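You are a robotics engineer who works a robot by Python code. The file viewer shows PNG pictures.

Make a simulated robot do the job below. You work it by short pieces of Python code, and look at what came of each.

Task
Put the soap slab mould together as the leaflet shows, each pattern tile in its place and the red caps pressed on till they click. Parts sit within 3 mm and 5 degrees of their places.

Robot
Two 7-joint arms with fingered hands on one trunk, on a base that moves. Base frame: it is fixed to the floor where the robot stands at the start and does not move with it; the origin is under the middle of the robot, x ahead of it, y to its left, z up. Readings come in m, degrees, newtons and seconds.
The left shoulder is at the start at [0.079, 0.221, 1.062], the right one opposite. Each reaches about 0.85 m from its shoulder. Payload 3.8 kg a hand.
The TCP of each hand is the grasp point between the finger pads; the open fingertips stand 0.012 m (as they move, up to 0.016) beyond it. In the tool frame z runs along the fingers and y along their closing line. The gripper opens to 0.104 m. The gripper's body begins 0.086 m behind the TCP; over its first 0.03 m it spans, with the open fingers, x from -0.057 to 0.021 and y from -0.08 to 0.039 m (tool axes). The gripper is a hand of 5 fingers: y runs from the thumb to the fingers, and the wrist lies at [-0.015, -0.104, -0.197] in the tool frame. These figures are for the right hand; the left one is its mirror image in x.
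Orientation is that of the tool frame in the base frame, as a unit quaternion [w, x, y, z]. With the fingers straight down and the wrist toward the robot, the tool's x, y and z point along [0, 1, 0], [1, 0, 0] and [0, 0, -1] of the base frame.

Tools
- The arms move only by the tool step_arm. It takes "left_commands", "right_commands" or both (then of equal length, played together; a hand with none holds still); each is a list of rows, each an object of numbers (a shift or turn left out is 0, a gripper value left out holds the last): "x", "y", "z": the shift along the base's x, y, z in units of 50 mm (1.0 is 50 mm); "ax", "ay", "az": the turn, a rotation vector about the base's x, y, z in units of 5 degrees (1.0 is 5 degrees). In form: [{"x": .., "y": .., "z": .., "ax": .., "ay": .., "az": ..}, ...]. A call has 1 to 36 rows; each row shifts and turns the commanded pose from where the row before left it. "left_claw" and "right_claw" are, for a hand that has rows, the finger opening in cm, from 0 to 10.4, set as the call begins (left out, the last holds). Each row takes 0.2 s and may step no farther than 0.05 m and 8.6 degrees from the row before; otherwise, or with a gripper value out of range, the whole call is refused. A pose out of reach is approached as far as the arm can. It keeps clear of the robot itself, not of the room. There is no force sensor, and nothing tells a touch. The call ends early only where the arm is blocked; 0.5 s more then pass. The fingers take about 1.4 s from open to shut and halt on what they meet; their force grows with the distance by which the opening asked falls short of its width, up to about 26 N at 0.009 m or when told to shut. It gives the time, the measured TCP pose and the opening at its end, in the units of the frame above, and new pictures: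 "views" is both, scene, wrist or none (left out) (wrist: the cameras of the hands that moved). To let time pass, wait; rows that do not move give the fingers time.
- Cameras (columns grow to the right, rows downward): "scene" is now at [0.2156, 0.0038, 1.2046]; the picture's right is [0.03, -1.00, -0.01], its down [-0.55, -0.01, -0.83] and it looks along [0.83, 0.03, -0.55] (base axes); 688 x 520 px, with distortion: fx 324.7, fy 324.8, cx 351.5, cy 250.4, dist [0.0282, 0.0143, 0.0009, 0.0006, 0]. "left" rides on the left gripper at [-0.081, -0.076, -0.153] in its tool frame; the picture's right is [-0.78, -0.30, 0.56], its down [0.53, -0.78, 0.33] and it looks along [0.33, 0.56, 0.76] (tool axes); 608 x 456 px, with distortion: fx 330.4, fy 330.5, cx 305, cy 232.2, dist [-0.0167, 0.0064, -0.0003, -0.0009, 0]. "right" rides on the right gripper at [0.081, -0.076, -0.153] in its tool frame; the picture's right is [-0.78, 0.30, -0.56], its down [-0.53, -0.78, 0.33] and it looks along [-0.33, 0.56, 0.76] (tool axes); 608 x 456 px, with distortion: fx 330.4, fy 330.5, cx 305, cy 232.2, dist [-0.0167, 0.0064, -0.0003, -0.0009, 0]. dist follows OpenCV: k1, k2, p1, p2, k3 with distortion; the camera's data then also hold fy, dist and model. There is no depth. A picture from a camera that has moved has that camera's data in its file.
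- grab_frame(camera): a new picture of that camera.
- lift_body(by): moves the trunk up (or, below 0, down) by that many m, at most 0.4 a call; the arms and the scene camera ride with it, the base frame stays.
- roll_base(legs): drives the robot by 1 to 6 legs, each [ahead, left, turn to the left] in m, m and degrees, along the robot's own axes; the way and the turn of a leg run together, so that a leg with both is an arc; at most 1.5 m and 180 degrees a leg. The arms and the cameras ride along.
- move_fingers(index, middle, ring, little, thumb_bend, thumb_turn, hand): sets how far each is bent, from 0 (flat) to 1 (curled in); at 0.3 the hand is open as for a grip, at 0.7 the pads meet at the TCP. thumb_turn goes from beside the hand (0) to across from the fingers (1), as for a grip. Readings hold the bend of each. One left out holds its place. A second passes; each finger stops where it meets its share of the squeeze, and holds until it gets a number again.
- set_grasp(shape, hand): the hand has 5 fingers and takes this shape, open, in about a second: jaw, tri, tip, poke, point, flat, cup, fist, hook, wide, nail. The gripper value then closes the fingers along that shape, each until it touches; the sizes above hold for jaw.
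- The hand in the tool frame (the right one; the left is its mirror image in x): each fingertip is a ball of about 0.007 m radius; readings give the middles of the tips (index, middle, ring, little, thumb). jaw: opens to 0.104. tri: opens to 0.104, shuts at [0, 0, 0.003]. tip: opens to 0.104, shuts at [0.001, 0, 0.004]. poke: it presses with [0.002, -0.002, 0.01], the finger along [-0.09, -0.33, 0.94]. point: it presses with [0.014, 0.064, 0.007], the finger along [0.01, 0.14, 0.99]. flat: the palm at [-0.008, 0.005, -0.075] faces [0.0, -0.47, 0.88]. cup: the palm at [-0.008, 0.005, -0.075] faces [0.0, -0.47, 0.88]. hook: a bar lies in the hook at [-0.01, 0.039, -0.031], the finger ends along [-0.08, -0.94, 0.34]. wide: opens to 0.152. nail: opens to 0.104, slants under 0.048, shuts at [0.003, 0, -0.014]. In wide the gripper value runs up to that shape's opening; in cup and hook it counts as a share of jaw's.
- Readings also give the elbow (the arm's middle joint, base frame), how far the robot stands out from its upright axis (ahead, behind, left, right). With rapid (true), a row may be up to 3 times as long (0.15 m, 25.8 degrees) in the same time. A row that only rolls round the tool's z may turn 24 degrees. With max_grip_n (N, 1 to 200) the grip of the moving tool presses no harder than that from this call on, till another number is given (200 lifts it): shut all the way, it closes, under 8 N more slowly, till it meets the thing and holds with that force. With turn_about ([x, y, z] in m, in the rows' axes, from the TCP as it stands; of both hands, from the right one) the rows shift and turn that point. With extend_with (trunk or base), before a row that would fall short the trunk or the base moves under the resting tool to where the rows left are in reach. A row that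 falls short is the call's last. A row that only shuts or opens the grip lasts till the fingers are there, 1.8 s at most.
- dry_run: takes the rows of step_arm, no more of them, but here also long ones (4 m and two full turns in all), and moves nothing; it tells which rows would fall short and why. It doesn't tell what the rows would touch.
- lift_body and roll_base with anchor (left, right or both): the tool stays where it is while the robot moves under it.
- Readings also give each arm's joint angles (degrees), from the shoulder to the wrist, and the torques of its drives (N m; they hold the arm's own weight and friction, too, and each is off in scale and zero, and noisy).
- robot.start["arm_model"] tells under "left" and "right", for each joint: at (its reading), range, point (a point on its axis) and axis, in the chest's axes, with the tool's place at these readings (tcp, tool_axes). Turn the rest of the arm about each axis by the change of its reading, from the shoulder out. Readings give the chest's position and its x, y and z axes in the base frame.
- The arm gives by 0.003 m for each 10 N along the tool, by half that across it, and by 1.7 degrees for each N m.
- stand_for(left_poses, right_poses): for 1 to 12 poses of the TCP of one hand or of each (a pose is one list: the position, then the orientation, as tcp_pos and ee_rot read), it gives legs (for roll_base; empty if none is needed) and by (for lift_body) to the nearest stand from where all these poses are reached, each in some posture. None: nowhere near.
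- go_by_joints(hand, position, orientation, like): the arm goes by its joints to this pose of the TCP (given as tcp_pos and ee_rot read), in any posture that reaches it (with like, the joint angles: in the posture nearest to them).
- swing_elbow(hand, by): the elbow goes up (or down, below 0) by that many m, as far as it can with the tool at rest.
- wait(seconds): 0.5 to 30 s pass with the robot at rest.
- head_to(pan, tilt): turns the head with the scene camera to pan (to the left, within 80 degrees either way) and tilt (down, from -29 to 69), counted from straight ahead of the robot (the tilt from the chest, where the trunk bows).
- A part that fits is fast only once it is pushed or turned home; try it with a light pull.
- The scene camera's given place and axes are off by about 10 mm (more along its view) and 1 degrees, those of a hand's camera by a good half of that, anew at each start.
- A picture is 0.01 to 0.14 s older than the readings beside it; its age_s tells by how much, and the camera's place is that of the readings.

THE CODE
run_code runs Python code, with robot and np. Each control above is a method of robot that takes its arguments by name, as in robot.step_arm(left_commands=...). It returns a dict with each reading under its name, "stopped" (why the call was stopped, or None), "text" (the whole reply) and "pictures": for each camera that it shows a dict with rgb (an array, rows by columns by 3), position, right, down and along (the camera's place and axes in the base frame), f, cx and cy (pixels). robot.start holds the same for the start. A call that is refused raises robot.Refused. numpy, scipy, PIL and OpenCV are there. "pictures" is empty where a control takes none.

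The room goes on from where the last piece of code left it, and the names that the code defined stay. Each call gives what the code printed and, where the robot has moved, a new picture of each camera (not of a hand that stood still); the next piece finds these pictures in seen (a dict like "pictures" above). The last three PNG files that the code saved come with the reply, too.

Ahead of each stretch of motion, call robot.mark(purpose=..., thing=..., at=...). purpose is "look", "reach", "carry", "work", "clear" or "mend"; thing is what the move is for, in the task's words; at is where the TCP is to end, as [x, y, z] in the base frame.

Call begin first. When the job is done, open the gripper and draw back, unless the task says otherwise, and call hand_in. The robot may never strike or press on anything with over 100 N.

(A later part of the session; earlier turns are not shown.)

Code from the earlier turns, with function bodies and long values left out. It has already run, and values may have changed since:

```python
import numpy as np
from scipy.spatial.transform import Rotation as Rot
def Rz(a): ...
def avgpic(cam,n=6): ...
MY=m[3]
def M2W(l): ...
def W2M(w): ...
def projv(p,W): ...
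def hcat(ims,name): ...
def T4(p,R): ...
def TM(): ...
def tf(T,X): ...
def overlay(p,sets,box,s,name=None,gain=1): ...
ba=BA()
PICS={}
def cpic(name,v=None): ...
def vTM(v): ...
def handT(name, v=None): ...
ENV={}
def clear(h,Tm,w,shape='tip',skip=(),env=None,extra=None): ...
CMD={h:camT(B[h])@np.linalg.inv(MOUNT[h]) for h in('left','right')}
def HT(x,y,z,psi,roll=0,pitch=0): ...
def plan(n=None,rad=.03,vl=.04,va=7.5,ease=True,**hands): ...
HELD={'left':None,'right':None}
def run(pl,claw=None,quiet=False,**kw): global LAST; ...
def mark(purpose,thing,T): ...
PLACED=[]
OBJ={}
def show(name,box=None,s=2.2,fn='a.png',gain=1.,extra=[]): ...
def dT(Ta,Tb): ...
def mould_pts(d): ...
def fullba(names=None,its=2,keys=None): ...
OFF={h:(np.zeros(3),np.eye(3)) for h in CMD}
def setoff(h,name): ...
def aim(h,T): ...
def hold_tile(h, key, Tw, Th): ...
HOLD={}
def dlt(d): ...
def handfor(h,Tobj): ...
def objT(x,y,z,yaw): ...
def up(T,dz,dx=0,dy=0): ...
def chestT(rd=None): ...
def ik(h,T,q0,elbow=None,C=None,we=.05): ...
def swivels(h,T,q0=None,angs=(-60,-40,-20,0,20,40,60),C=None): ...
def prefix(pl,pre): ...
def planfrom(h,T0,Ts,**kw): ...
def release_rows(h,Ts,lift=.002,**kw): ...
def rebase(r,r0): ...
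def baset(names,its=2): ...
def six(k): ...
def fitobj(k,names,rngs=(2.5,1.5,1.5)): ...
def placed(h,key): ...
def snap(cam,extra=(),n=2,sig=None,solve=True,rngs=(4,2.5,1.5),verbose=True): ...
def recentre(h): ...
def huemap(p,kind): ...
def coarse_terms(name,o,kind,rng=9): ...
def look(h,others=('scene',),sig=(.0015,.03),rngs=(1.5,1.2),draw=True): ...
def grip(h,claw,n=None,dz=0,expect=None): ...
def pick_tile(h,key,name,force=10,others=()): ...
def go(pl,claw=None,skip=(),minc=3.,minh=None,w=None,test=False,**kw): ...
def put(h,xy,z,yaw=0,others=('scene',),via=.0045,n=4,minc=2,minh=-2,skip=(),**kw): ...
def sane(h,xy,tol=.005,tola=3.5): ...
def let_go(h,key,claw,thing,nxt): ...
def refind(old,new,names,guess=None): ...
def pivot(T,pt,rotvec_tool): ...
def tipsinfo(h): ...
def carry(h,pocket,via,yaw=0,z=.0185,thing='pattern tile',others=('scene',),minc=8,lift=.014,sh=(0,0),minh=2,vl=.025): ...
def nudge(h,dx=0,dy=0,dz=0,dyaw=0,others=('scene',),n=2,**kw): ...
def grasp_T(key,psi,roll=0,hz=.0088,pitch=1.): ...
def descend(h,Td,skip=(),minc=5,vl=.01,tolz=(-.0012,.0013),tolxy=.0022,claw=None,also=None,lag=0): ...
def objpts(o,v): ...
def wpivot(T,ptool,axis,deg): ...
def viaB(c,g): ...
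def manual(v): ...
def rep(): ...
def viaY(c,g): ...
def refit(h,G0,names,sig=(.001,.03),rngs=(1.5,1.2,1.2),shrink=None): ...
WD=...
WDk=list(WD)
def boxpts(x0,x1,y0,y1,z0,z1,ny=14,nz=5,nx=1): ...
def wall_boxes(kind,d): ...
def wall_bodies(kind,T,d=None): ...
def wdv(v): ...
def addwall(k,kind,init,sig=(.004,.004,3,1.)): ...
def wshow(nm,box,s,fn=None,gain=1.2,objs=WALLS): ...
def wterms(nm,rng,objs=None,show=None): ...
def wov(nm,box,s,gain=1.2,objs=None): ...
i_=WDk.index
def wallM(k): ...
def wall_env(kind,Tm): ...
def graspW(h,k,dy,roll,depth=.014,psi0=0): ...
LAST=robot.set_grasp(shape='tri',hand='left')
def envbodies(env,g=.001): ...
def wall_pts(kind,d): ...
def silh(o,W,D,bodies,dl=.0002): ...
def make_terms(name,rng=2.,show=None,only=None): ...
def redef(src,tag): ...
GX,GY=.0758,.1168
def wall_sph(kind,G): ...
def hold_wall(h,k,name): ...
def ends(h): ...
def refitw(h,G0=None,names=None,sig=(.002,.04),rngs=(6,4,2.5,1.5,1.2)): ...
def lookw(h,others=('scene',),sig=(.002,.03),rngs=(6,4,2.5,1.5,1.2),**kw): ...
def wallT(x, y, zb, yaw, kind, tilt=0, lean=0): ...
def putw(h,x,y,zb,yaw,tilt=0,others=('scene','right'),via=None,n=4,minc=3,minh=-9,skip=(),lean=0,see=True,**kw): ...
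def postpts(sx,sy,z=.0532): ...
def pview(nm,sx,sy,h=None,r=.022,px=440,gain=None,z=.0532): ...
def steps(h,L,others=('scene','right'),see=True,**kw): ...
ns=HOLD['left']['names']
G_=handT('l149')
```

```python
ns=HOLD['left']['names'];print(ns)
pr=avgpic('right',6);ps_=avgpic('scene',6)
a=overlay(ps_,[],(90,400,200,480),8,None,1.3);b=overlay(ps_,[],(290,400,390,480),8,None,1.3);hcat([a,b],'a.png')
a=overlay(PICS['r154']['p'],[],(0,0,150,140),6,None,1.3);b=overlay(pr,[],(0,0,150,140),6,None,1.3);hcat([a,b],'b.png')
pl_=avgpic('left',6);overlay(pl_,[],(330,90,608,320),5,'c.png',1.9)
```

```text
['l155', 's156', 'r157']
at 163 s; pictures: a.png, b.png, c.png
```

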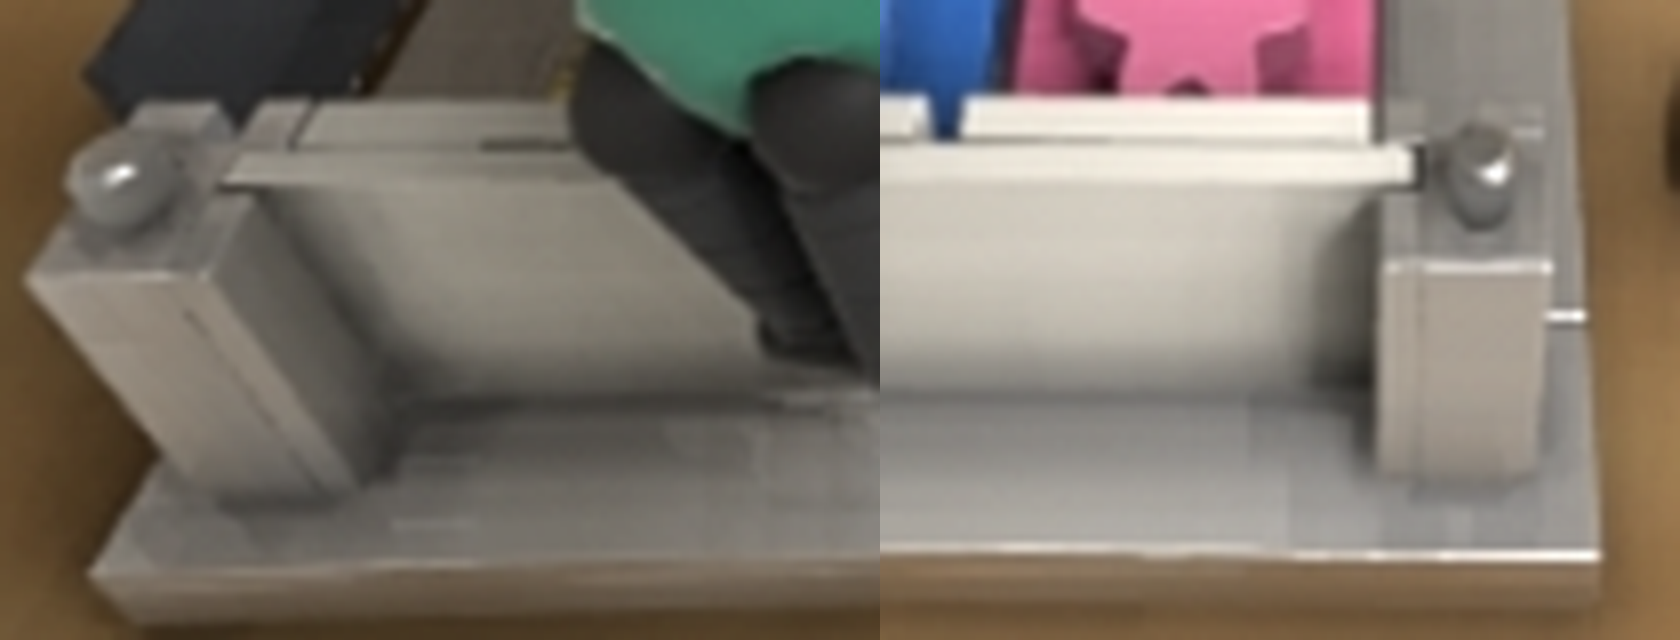

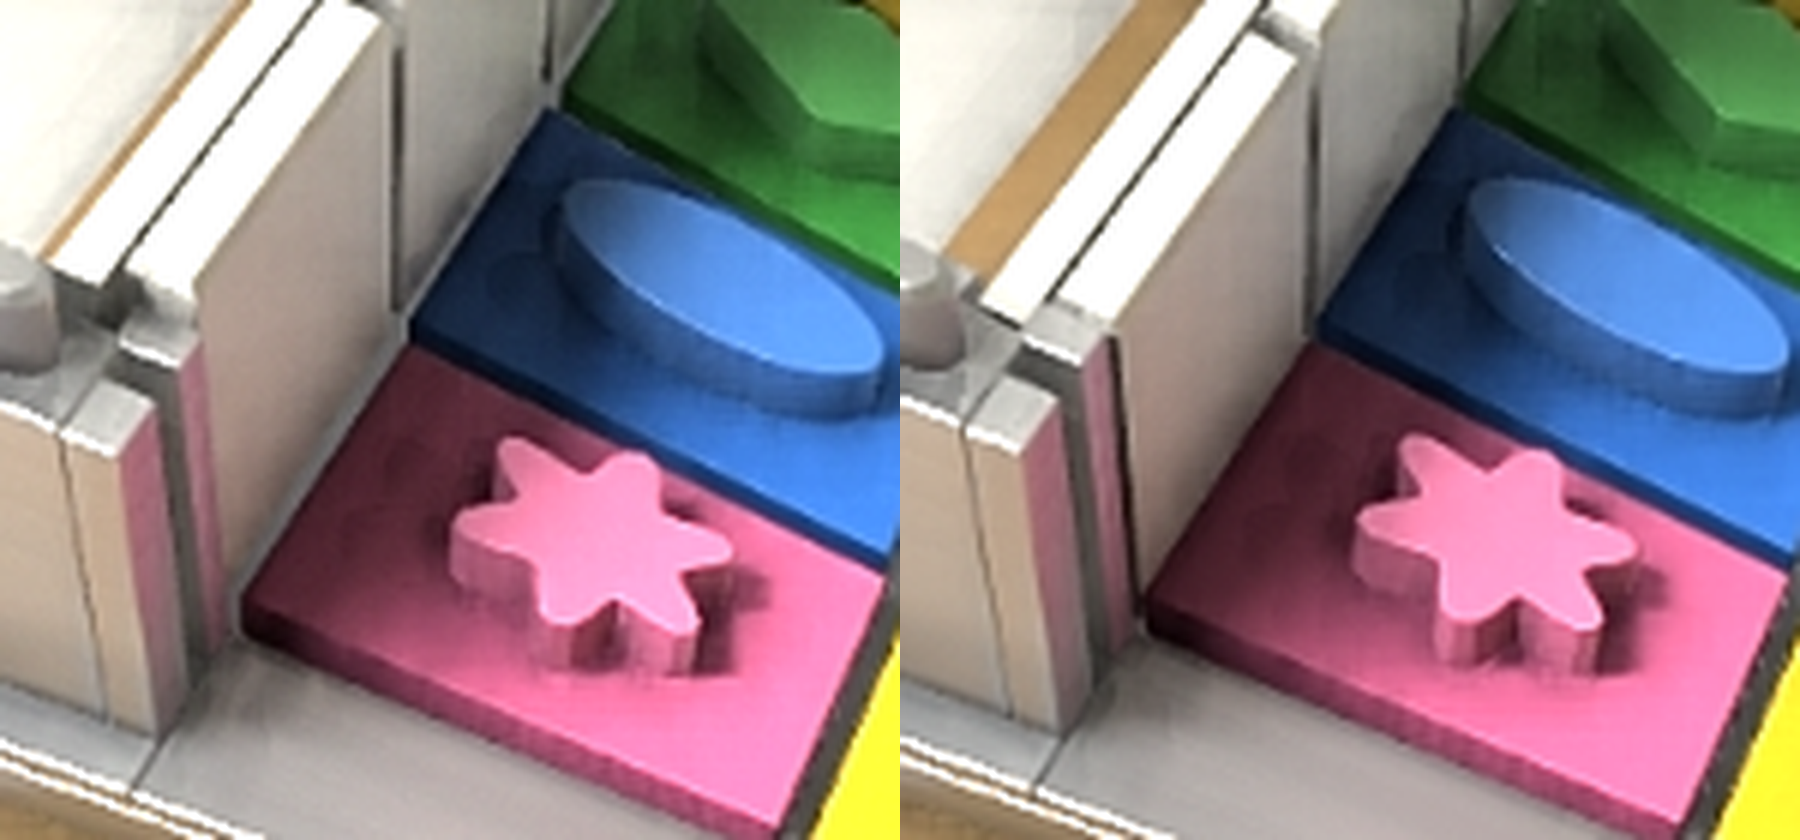

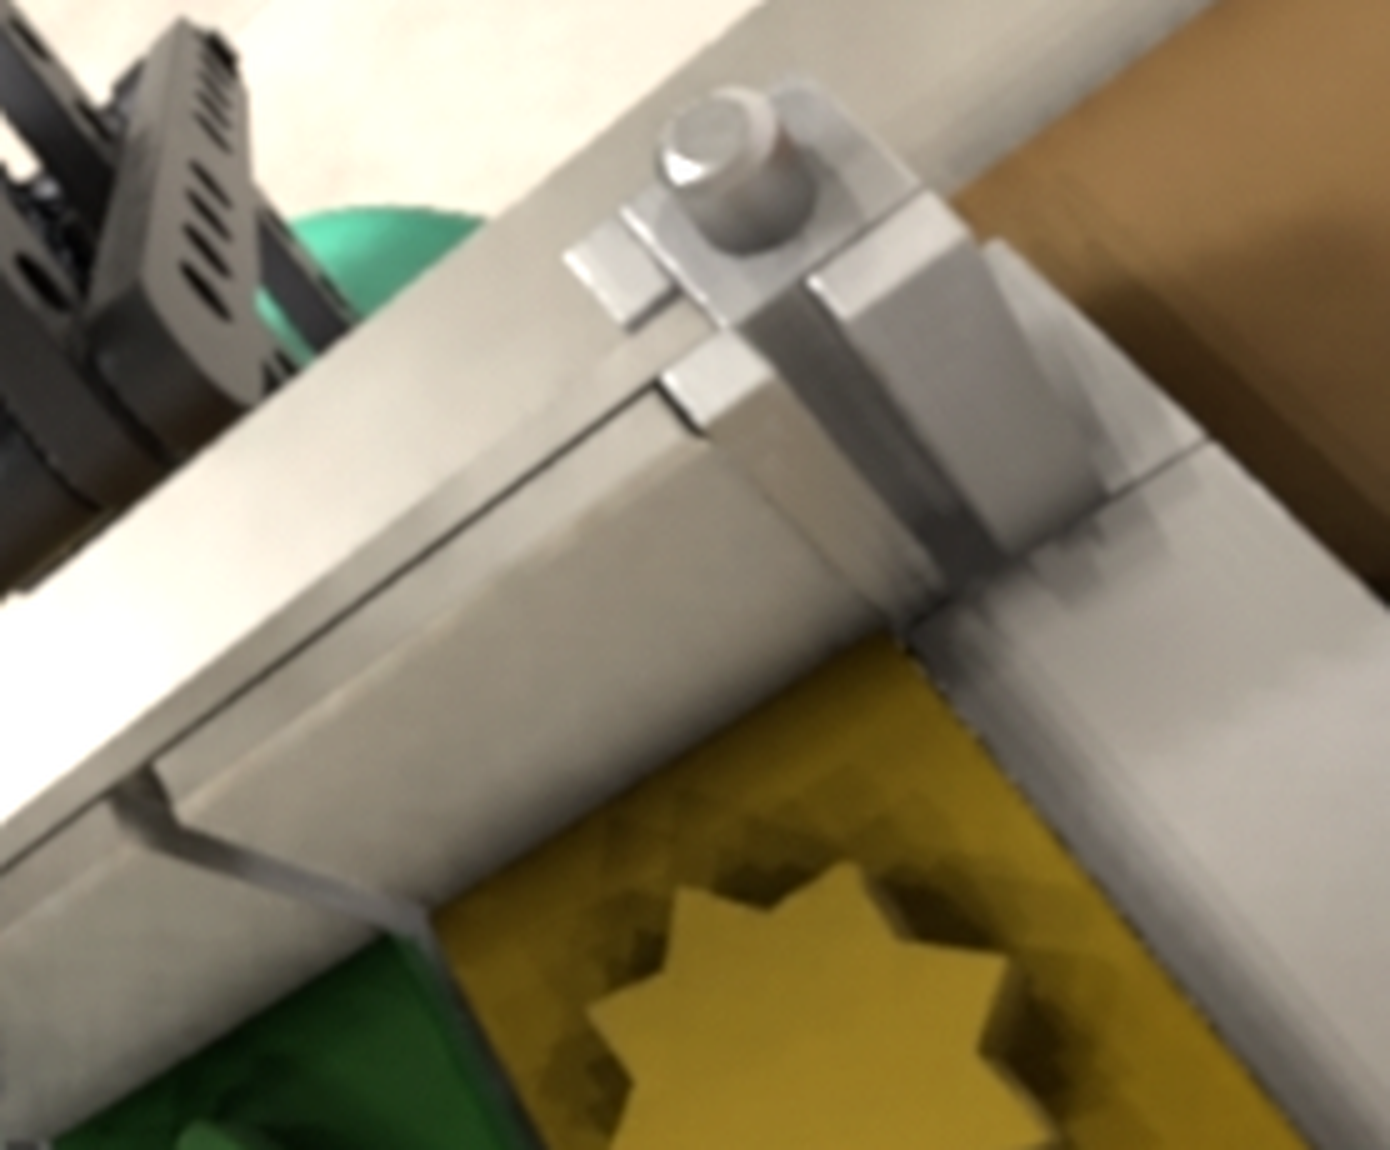

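```python
hk={'h137':['l137','s138','r139'],'h140':['l140','s141','r142'],'h143':['l143','s144','r145'],'h146':['l146','s147','r148'],'h149':['l149','s150','r151']}
wd_old=ba.v['wd'].copy()
for k in hk:
    OBJ[k]['pts']=lambda v:wall_pts('LW',wdv(v));OBJ[k]['bodies']=lambda T:wall_bodies('LW',T,wdv(ba.v));OBJ[k]['deps']=list(dict.fromkeys(OBJ[k]['deps']+['wd']))
pr_old=ba.pr['wd'];s=np.ones(len(WDk))*1e-5
for k in('H','LbL','tb','tp','LpL'): s[i_(k)]=.002
ba.pr['wd']=(wd_old.copy(),s)
for rng in (2.5,1.5,1.2):
    t=[(f,list(dict.fromkeys(d)),rb_) for k,L in hk.items() for nm in L for f,d,rb_ in make_terms(nm,rng,only=[k])]
    ba.solve(t,list(hk)+['wd']);print({k:round(float(v)*1000,2) for k,v in wdv(ba.v).items()},(ba.sd['wd'][:5]*1000).round(2))
for k in hk:
    Tm=np.linalg.inv(TM())@OBJ[k]['T'](ba.v);print(k,(Tm[:3,3]*1000).round(1),Rot.from_matrix(Tm[:3,:3]).as_euler('ZYX',degrees=True).round(2),[np.median(np.abs(make_terms(nm,1.2,only=[k])[0][0](ba.v))*.4).round(2) for nm in hk[k]])
p=cpic('s156');print([projv(p,M2W([-.078,-.08,z])).round(1) for z in(0,.0026)])
print(ps_['rgb'][444:456,305:320].mean((1,2)).round())
```

```text
{'tb': 4.04, 'tp': 6.8, 'H': 50.36, 'LbL': 225.23, 'LpL': 217.36, 'LbS': 143.86, 'LpS': 135.16, 'gw': 3.95, 'td': 2.63, 'HD': 47.79, 'LDL': 226.39, 'LDS': 145.82, 'sw': 3.79, 'sh': 25.0} [0.06 0.06 0.07 0.05 0.09]
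{'tb': 4.05, 'tp': 6.79, 'H': 50.35, 'LbL': 225.24, 'LpL': 217.41, 'LbS': 143.86, 'LpS': 135.16, 'gw': 3.95, 'td': 2.63, 'HD': 47.79, 'LDL': 226.39, 'LDS': 145.82, 'sw': 3.79, 'sh': 25.0} [0.05 0.06 0.07 0.05 0.09]
{'tb': 4.04, 'tp': 6.78, 'H': 50.36, 'LbL': 225.25, 'LpL': 217.43, 'LbS': 143.86, 'LpS': 135.16, 'gw': 3.95, 'td': 2.63, 'HD': 47.79, 'LDL': 226.39, 'LDS': 145.82, 'sw': 3.79, 'sh': 25.0} [0.05 0.06 0.07 0.05 0.09]
h137 [161.1 187.6 110.9] [-2.88  1.84 -0.31] [np.float64(0.1), np.float64(0.29), np.float64(0.16)]
h140 [-74.2   0.9 120.3] [-178.55   -0.17   -0.52] [np.float64(0.16), np.float64(0.11), np.float64(0.08)]
h143 [-74.5   0.4 108.1] [-179.7     0.22   -0.23] [np.float64(0.21), np.float64(0.13), np.float64(0.15)]
h146 [-77.   -0.9 104.5] [179.8    0.17   0.19] [np.float64(0.19), np.float64(0.14), np.float64(0.15)]
h149 [-75.8   0.5 100.6] [179.93   0.16   0.12] [np.float64(0.25), np.float64(0.09), np.float64(0.15)]
[array([324.4, 449.7]), array([324.3, 448.5])]
[119. 114. 109. 104.  96.  88.  91.  98. 101. 104. 105. 106.]
at 163 s; pictures: none, as the robot has not moved
```

```python
def zfit(nm,xy,uv):
    p=cpic(nm);zs=np.arange(-.02,.07,.0001);U=projv(p,tf(TM(),np.c_[np.full(len(zs),xy[0]),np.full(len(zs),xy[1]),zs]));d=np.linalg.norm(U-uv,axis=1);i=d.argmin();return round(zs[i]*1000,1),round(d[i],2)
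c=lambda x,y,s=6,x0=0,y0=0:np.array([x/s+x0-.5,y/s+y0-.5])
print('post foot',zfit('r154',(-.0675,-.1285),c(160,737)),'top',zfit('r154',(-.0675,-.1285),c(122,455)))
print('post foot2',zfit('r154',(-.0725,-.1285),c(108,718)),'top',zfit('r154',(-.0725,-.1285),c(58,425)))
print('base edge',zfit('r154',(-.0675,-.1365),c(128,795)))
print('left: inner block foot',zfit('l155',(-.0675,.1141),c(945,600,5,330,90)),'cheek foot',zfit('l155',(-.0675,.1285),c(1105,497,5,330,90)),zfit('l155',(-.0675,.1195),c(1005,560,5,330,90)),'top',zfit('l155',(-.0675,.1195),c(843,318,5,330,90)),'edge',zfit('l155',(-.0675,.1365),c(1212,440,5,330,90)))
print('scene foot',zfit('s156',(-.0875,-.1085),c(1378-880,476,8,290,400)),zfit('s156',(-.0875,.1085),c(358,492,8,90,400)),'corner',zfit('s156',(-.0955,-.1365),c(1600-880,554,8,290,400)),zfit('s156',(-.0955,.1365),c(90,573,8,90,400)))
p=cpic('r154');sets=[]
for z,col in((0,'cyan'),(.003,'red')):
    sets.append((projv(p,tf(TM(),np.array([[-.0675,-.1285,z],[-.0725,-.1285,z],[-.0675,-.1365,z],[-.0675,-.1195,z],[-.0675,-.1141,z],[-.0675,-.1085,z],[-.04,-.1085,z],[-.02,-.1085,z],[-.04,-.1365,z],[-.02,-.1365,z]]))),col))
overlay(p,sets,(0,80,150,180),10,'a.png',1.4)
```

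```text
post foot (np.float64(2.4), np.float64(0.55)) top (np.float64(53.1), np.float64(1.16))
post foot2 (np.float64(2.5), np.float64(0.12)) top (np.float64(53.7), np.float64(0.51))
base edge (np.float64(0.4), np.float64(0.02))
left: inner block foot (np.float64(1.7), np.float64(2.27)) cheek foot (np.float64(1.7), np.float64(1.97)) (np.float64(1.9), np.float64(1.59)) top (np.float64(53.9), np.float64(0.4)) edge (np.float64(-0.0), np.float64(0.01))
scene foot (np.float64(2.6), np.float64(0.06)) (np.float64(1.7), np.float64(0.61)) corner (np.float64(2.0), np.float64(0.32)) (np.float64(0.5), np.float64(0.8))
at 163 s; pictures: a.png
```

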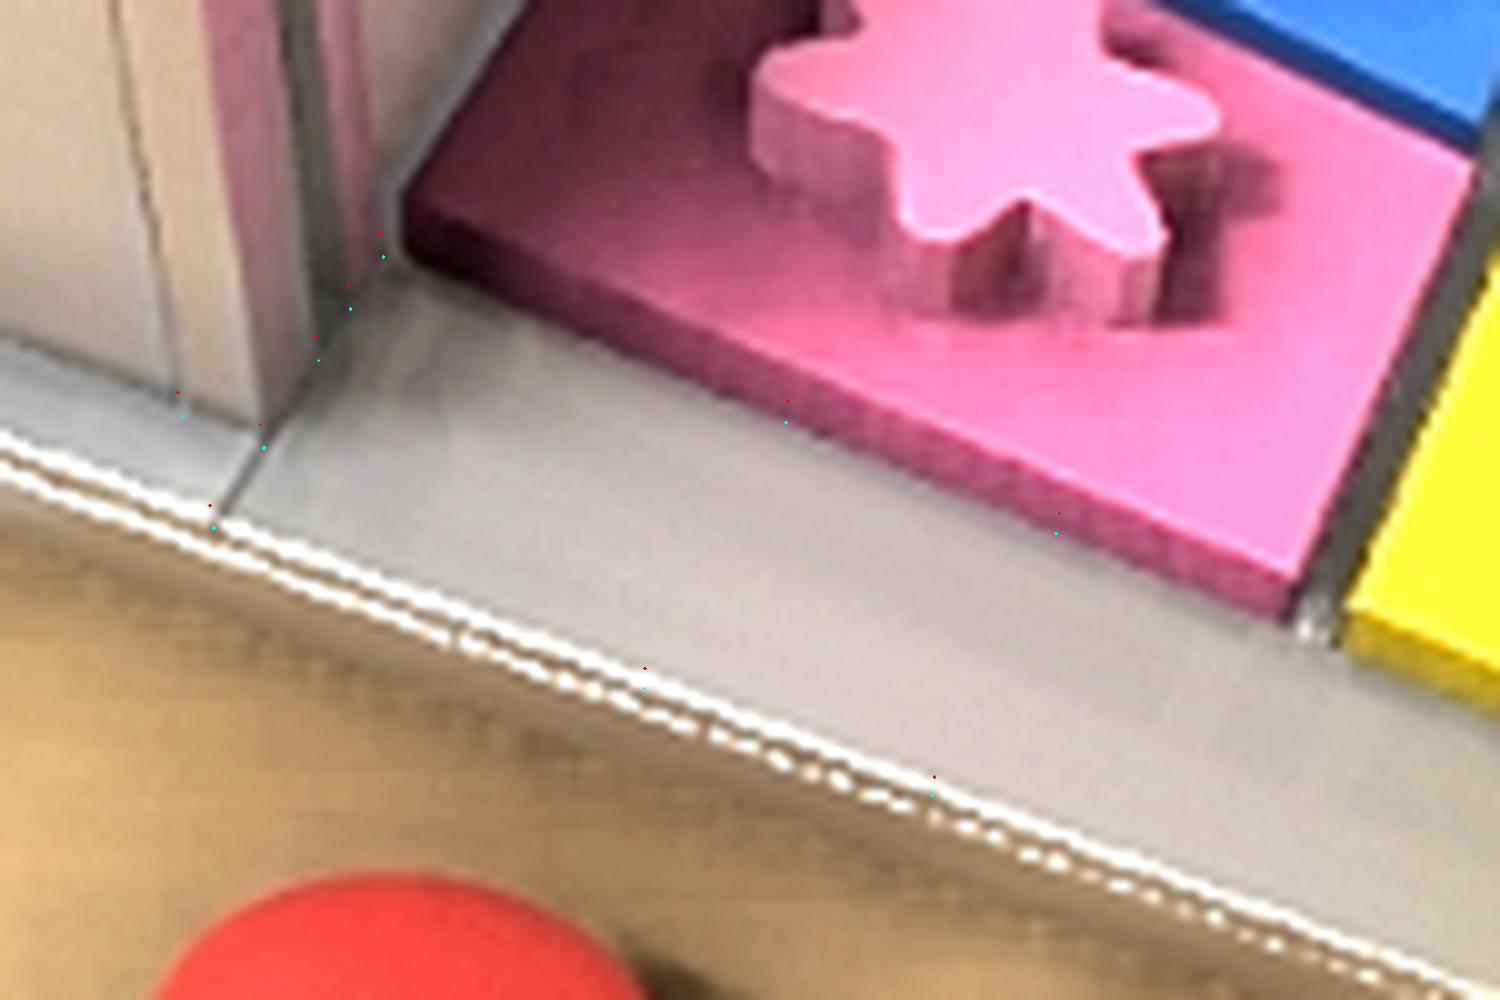

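```python
ba.pr['wd']=pr_old;ba.v['wd'][:]=wd_old
for k,v in dict(H=.0502,LbL=.2252,tb=.0042,LpL=.2168).items(): ba.v['wd'][i_(k)]=v
WD.update(wdv(ba.v));ZR=.0023
def addplaced(k,kind,x,y,ztop,yaw):
    ba.par(k,[x,y,ztop,yaw,0,0],[.001,.001,.002,.5,.7,1.])
    def T(v): a=v[k];return vTM(v)@T4(a[:3],Rz(a[3])@Rot.from_euler('xy',a[4:],degrees=True).as_matrix())
    OBJ[k]=dict(T=T,pts=lambda v:wall_pts(kind,wdv(v)),bodies=lambda T:wall_bodies(kind,T,wdv(ba.v)),deps=[k,'wd'],kind=kind)
    PLACED.append(k);ENV[k]=wall_env(kind,wallM(k))
def release(h,claw,thing,nxt):
    let_go(h,None,claw,thing,nxt);HELD[h]=None
h='left';Tg=graspW('left','LW2',-.043,10);print(W2M(Tg[:3,3]))
release(h,2.8,'first long wall',up(CMD[h],.06))
addplaced('LW1p','LW',-GX,0,.0526,180)
ns=[snap(c) for c in('left','scene','right')];fitobj('LW1p',ns)
T0=CMD[h];c0=W2M(T0[:3,3]);c1=W2M(Tg[:3,3])
W_=[up(T0,.045)]
for f in np.linspace(0,1,7)[1:-1]: W_.append(HT(*(c0+(c1-c0)*f)[:2],.10,-180*(1-f),10))
OFF[h]=(Rz(MY)@np.array([-.0005,-.0022,-.0003]),np.eye(3))
W_.append(aim(h,up(Tg,.045)))
pl=plan(left=W_,rad=.03,va=8.0);go(pl,test=True,skip=())
print('at grasp',clear(h,np.linalg.inv(TM())@Tg,.028,'tri',skip=('LW2',)))
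```

```text
[0.2174 0.1451 0.0226]
left t 164.9 M [-73.5   7.9  35.8] err [-0.2 -1.7  0. ] [-0.2  -0.13 -0.32] open 0.0287 elbow [-152.  301.  189.] q [96.3, 47.5, -78.0, 107.2, 126.3, -105.3, -114.2] chest z 1.0706
tips [-0.0091  0.0215  0.0048] [0.0091 0.0209 0.0039] [ 0.0252 -0.0072 -0.057 ] [ 0.0001 -0.0217  0.003 ] [0.59, 0.6, 0.96, 0.97, 0.59, 1.0]
l158 n 146 med 0.39 e [ 0.5 -0.1  0.8  0.8 -1.   0.7]
s159 n 671 med 0.13 e [ 0.4  0.1 -0.2  0.1 -0.8  0.4]
r160 n 896 med 0.15 e [-0.3 -0.6  1.  -0.1  1.3 -0.1]
LW1p [-75.8  -0.4  52.5] [180.01  -0.1    0.54] sd [0.05 0.09 0.09] [0.03 0.06 0.12] [np.float64(0.18), np.float64(0.14), np.float64(0.4)]
left 26 rows; hand (7.0, 'LW1p', 1) load (99, '', 0) 
at grasp (np.float64(7.8), 'D2')
at 165 s; pictures: scene, left
```

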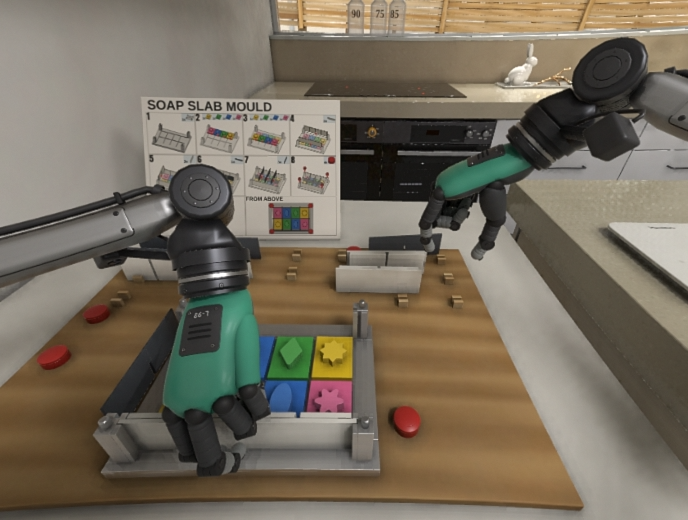

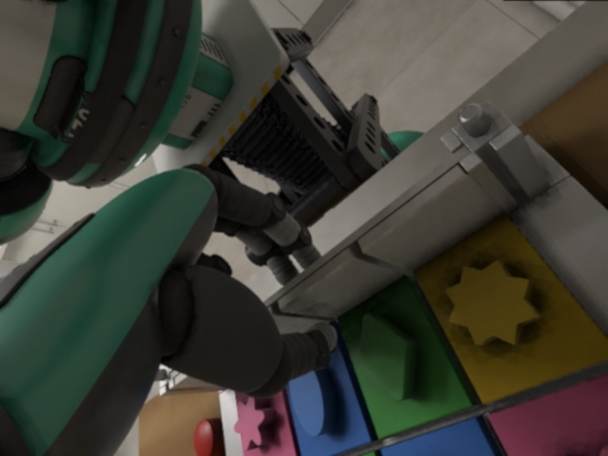

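```python
Mi=np.linalg.inv(TM())
for roll in(10,20):
  for dep in(.010,.014):
    print(roll,dep,[(dy,clear(h,Mi@graspW('left','LW2',dy/1e3,roll,dep),.024,'tri',skip=('LW2',))) for dy in(-43,-40,-37,-34)])
print(tf(wallM('D2'),[0,-wdv(ba.v)['LDS']/2,0]))
```

```text
10 0.01 [(-43, (np.float64(8.0), 'D2')), (-40, (np.float64(5.0), 'D2')), (-37, (np.float64(2.0), 'D2')), (-34, (np.float64(-1.0), 'D2'))]
10 0.014 [(-43, (np.float64(8.0), 'D2')), (-40, (np.float64(5.0), 'D2')), (-37, (np.float64(2.0), 'D2')), (-34, (np.float64(-1.0), 'D2'))]
20 0.01 [(-43, (np.float64(7.2), 'D2')), (-40, (np.float64(4.3), 'D2')), (-37, (np.float64(1.3), 'D2')), (-34, (np.float64(-1.7), 'D2'))]
20 0.014 [(-43, (np.float64(7.2), 'D2')), (-40, (np.float64(4.3), 'D2')), (-37, (np.float64(1.3), 'D2')), (-34, (np.float64(-1.7), 'D2'))]
[0.2373 0.1721 0.0342]
at 165 s; pictures: none, as the robot has not moved
```

```python
Tg=graspW('left','LW2',-.040,10,.015);c1=W2M(Tg[:3,3])
W_=[up(T0,.045)]
for f in np.linspace(0,1,7)[1:-1]: W_.append(HT(*(c0+(c1-c0)*f)[:2],.098,-180*(1-f),10))
W_.append(aim(h,up(Tg,.045)))
pl=plan(left=W_,rad=.02,va=8.0)
go({h:pl[h][:3]},minc=5)
mark('reach','second long wall',Tg)
go({h:pl[h][3:]},claw={h:2.6},minc=5)
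n=snap('left');print(*dT(handT(n),up(Tg,.045)));setoff('left',n)
show(n,None,2,'a.png',1.5)
```

```text
left 3 rows; hand (7.0, 'LW1p', 1) load (99, '', 0) 
left t 166.1 M [-55.7  16.2  86.9] err [-0.3 -1.9 -0.2] [-0.28  0.18  0.02] open 0.0287 elbow [-157.  305.  210.] q [100.8, 49.4, -75.0, 104.1, 131.6, -105.4, -105.3] chest z 1.0706
left 23 rows; hand (19.7, 'LW2', 23) load (99, '', 0) 
left t 171.1 M [219.5 147.2  67.5] err [ 1.5 -3.1  0.7] [-0.21 -0.2   0.14] open 0.0247 elbow [-160.  311.  231.] q [109.2, 50.0, -89.1, 87.0, 62.4, -71.5, 39.2] chest z 1.0709
l161 n 110 med 0.23 e [ 0.8 -0.   0.7 -1.7 -0.4 -1.8]
[ 0.9 -0.5 -0.2] [-0.2  -0.17  0.25]
hand-cmd [ 0.4 -2.7 -0.5] [-0.2  -0.17  0.25]
at 171 s; pictures: scene, left, a.png
```

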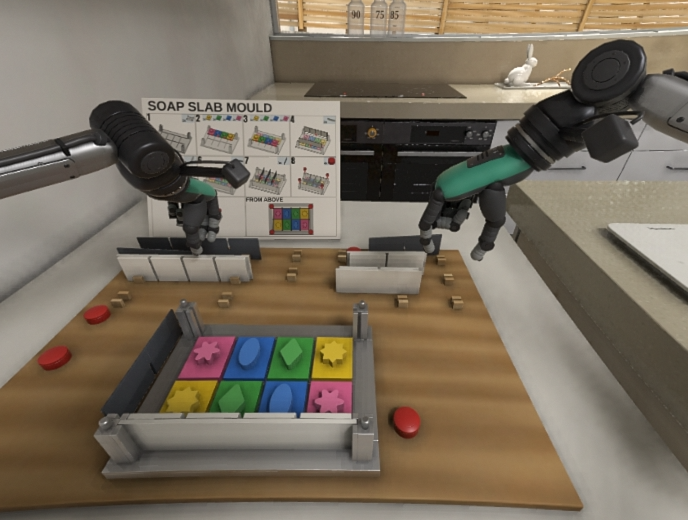

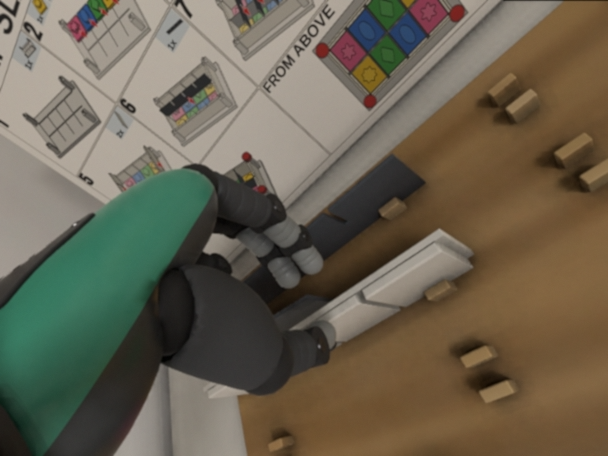

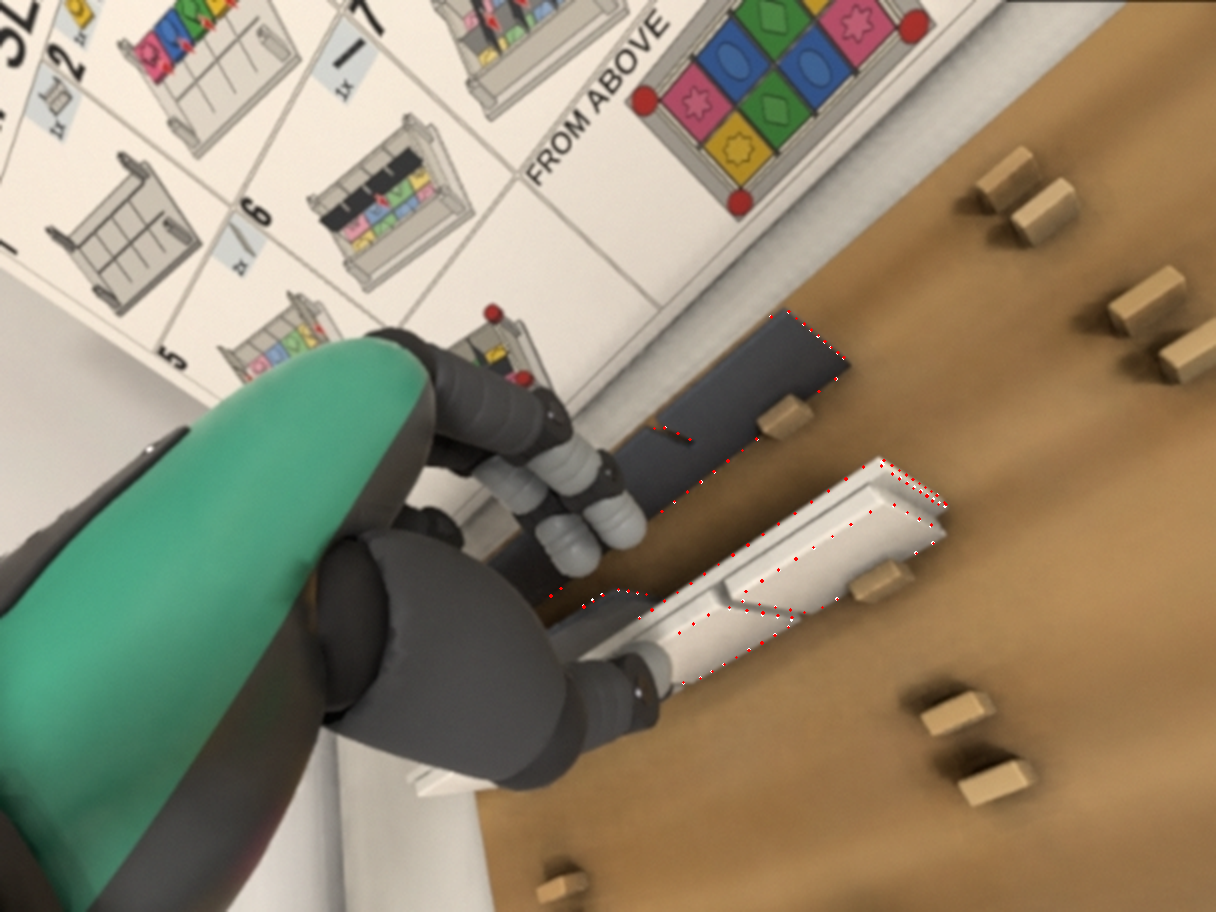

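```python
OFF[h]=(Rz(MY)@np.array([0,-.0024,-.0004]),OFF[h][1]);Tg2=up(Tg,0,.0006)
n=descend('left',Tg2,skip=('LW2',),minc=2,vl=.014,tolz=(-.002,.002),tolxy=.0018)
hold_wall('left','LW2',n)
r=grip('left',0,n=22,expect=(.002,.013))
hn=lookw('left',('scene','right'))
```

```text
left 5 rows; hand (2.5, 'D2', 3) load (99, '', 0) 
left t 172.3 M [218.2 148.1  22.8] err [ 0.2 -2.4  0.9] [0.03 0.17 0.27] open 0.0247 elbow [-159.  307.  220.] q [106.3, 50.0, -92.1, 87.5, 59.6, -67.7, 41.9] chest z 1.0715
l162 n 101 med 0.21 e [ 0.8 -0.6 -0.5 -1.4 -0.3 -1.8]
at grasp [-0.2 -1.5  1.3] [0.35 0.17 0.14]
left t 174.5 M [217.8 147.3  23.5] err [-0.2 -3.2  1.6] [0.21 0.02 0.25] open 0.0039 elbow [-160.  309.  220.] q [106.3, 50.1, -92.1, 87.7, 59.6, -67.7, 42.0] chest z 1.0715
tips [-0.0089  0.01    0.0042] [0.0066 0.0096 0.0037] [ 0.025  -0.0067 -0.0636] [-0.0013 -0.0098  0.0034] [0.68, 0.68, 1.0, 1.0, 0.68, 1.0]
l163 n 33 med 0.13 e [ 0.2  0.4 -0.5 -1.3  0.7  0.5]
s164 n 1051 med 0.12 e [ 0.1 -0.2 -0.1 -0.4 -0.3 -0.3]
r165 n 705 med 0.13 e [-0.1 -0.6  1.  -0.1  0.8 -0.3]
  l163 held pts 65 0.14
  s164 held pts 138 0.25
  r165 held pts 73 0.12
slip mm [ 1.1 -0.6 -0.5] deg [-0.2  1.2 -0.1] sd [0.17 0.08 0.26] [0.11 0.12 0.08]
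held at [221.2 188.3  36.1] ypr [-0.17  1.24 -0.2 ]
hand-cmd [-1.  -3.1  0.9] [0.13 0.05 0.31]
  end 1 bottom [220.5 300.8 -14.5] top [221.6 300.9  35.7]
  end -1 bottom [219.8  75.6 -13.7] top [220.9  75.7  36.5]
at 175 s; pictures: scene, left, held.png
```

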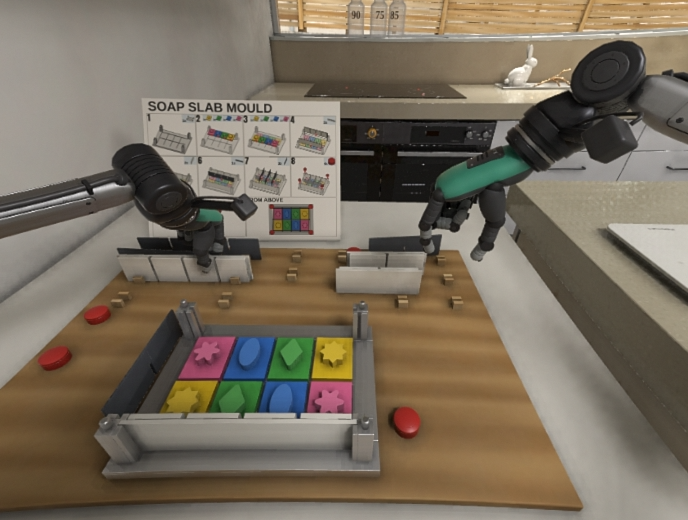

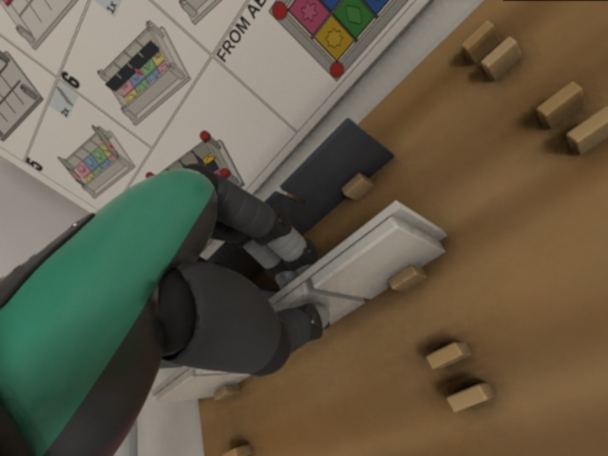

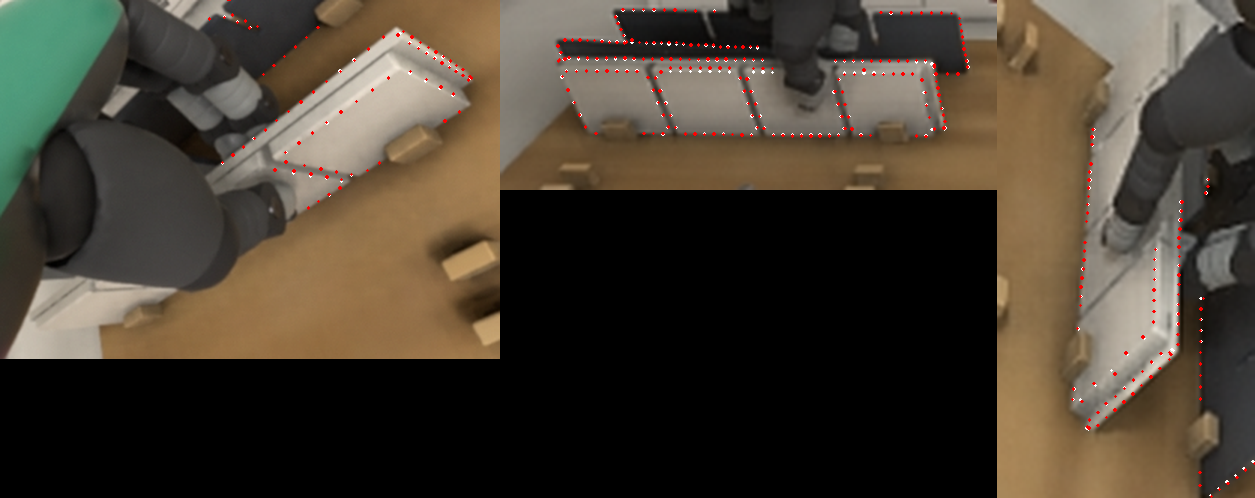

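```python
Tend=handfor('left',wallT(GX,0,ZR,0,'LW'))
mark('carry','second long wall',Tend)
pl=plan(left=[up(CMD['left'],.022),up(CMD['left'],.045,-.006)],vl=.014,rad=.008)
go(pl,minc=2,minh=-3,skip=('rackL2','rackL3'))
hn=lookw('left',('scene','right'))
```

```text
left 5 rows; hand (3.9, 'D2', 1) load (12.7, 'D2', 1) 
left t 175.8 M [210.7 147.6  65.9] err [-1.3 -2.9 -1. ] [0.03 0.17 0.27] open 0.0037 elbow [-163.  312.  233.] q [109.3, 50.9, -89.2, 89.0, 62.2, -72.5, 39.7] chest z 1.0715
l166 n 33 med 0.13 e [ 0.3  0.2 -0.3 -0.9  0.9  0. ]
s167 n 1031 med 0.13 e [ 0.5  0.4 -0.1  0.6 -0.9  0.8]
r168 n 718 med 0.13 e [-0.2 -0.6  1.   0.   1.  -0.4]
  l166 held pts 72 0.18
  s167 held pts 138 0.33
  r168 held pts 82 0.22
slip mm [-1.4  1.2 -3.7] deg [-4.   0.6  2.3] sd [0.2  0.09 0.28] [0.1  0.12 0.08]
held at [212.7 189.3  76. ] ypr [ 2.09  1.93 -4.17]
hand-cmd [-2.1 -3.3 -0.5] [0.15 0.06 0.31]
  end 1 bottom [206.7 297.8  17.8] top [208.3 301.6  67.8]
  end -1 bottom [215.5  73.4  34.2] top [217.   77.1  84.2]
at 176 s; pictures: scene, left, held.png
```

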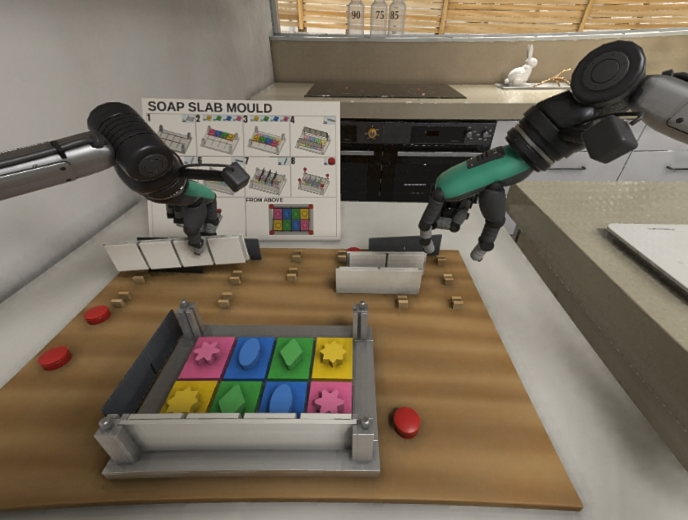

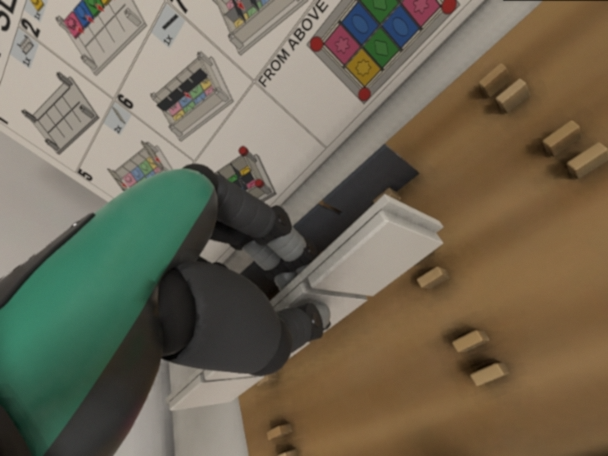

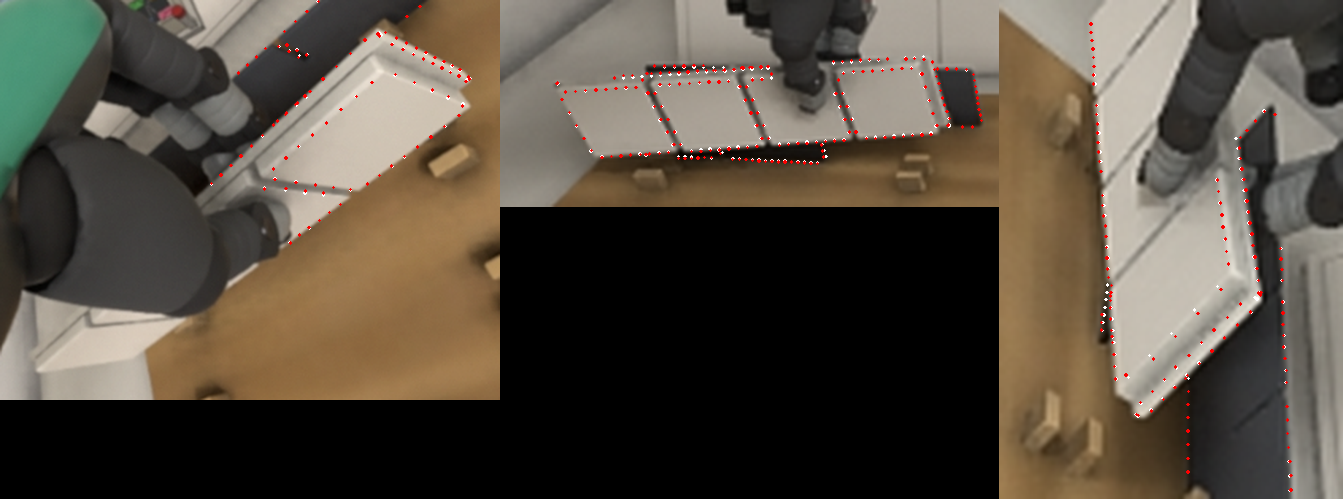

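```python
hn=lookw('left',('scene','right'),rngs=(3,1.5,1.2),draw=False);print(LAST['time'])
```

```text
l169 n 33 med 0.13 e [ 0.3  0.2 -0.2 -0.9  0.9  0. ]
s170 n 1040 med 0.13 e [ 0.4  0.3 -0.1  0.4 -0.8  0.6]
r171 n 718 med 0.13 e [-0.1 -0.6  1.   0.   0.9 -0.4]
  l169 held pts 72 0.21
  s170 held pts 138 0.33
  r171 held pts 81 0.21
slip mm [ 0.   0.1 -0.1] deg [-0.1 -0.  -0. ] sd [0.2  0.1  0.27] [0.1  0.12 0.08]
held at [212.7 189.4  76. ] ypr [ 2.07  1.94 -4.21]
hand-cmd [-2.1 -3.3 -0.5] [0.18 0.07 0.31]
  end 1 bottom [206.8 297.8  17.7] top [208.4 301.6  67.7]
  end -1 bottom [215.5  73.4  34.2] top [217.   77.2  84.2]
175.8
at 176 s; pictures: none, as the robot has not moved
```

```python
OFF[h]=(Rz(MY)@np.array([-.0003,-.0022,-.0003]),OFF[h][1])
W_=[aim(h,handfor(h,wallT(.195,.175,.075,1,'LW',-1))),aim(h,handfor(h,wallT(.15,.10,.086,0,'LW'))),aim(h,handfor(h,wallT(GX+.004,.004,.082,0,'LW'))),aim(h,handfor(h,wallT(GX,0,.073,0,'LW')))]
pl=plan(left=W_,rad=.025,vl=.028)
go(pl,minc=8,minh=6)
hn=lookw('left',('scene','right'))
```

```text
left 12 rows; hand (33.2, 'D2', 1) load (10.0, 'pinFL', 12) 
left t 178.7 M [ 73.1 -41.3 109.9] err [ 0.9 -2.3 -0.9] [-0.18 -0.1   0.03] open 0.0037 elbow [-125.  248.  273.] q [116.8, 35.0, -88.2, 113.7, 62.2, -97.0, 69.6] chest z 1.0719
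l172 n 551 med 0.17 e [ 0.2 -0.1  0.5 -2.8  2.8 -0.6]
s173 n 932 med 0.12 e [ 0.6  0.4  0.1  0.5 -1.4  0.7]
r174 n 721 med 0.13 e [-0.3 -0.6  1.1  0.   1.2 -0.3]
  l172 held pts 73 0.12
  s173 held pts 152 0.29
  r174 held pts 70 0.28
slip mm [-0.7 -0.1  0.2] deg [-0.5 -0.3  0.4] sd [0.12 0.06 0.15] [0.06 0.09 0.05]
held at [ 74.7   0.5 123.2] ypr [ 0.14 -0.42 -0.79]
hand-cmd [-0.9 -1.7 -0.3] [-0.14 -0.03  0.  ]
  end 1 bottom [ 74.9 112.4  71.4] top [ 74.5 113.  121.6]
  end -1 bottom [  75.4 -112.8   74.5] top [  75.  -112.1  124.7]
at 179 s; pictures: scene, left, held.png
```

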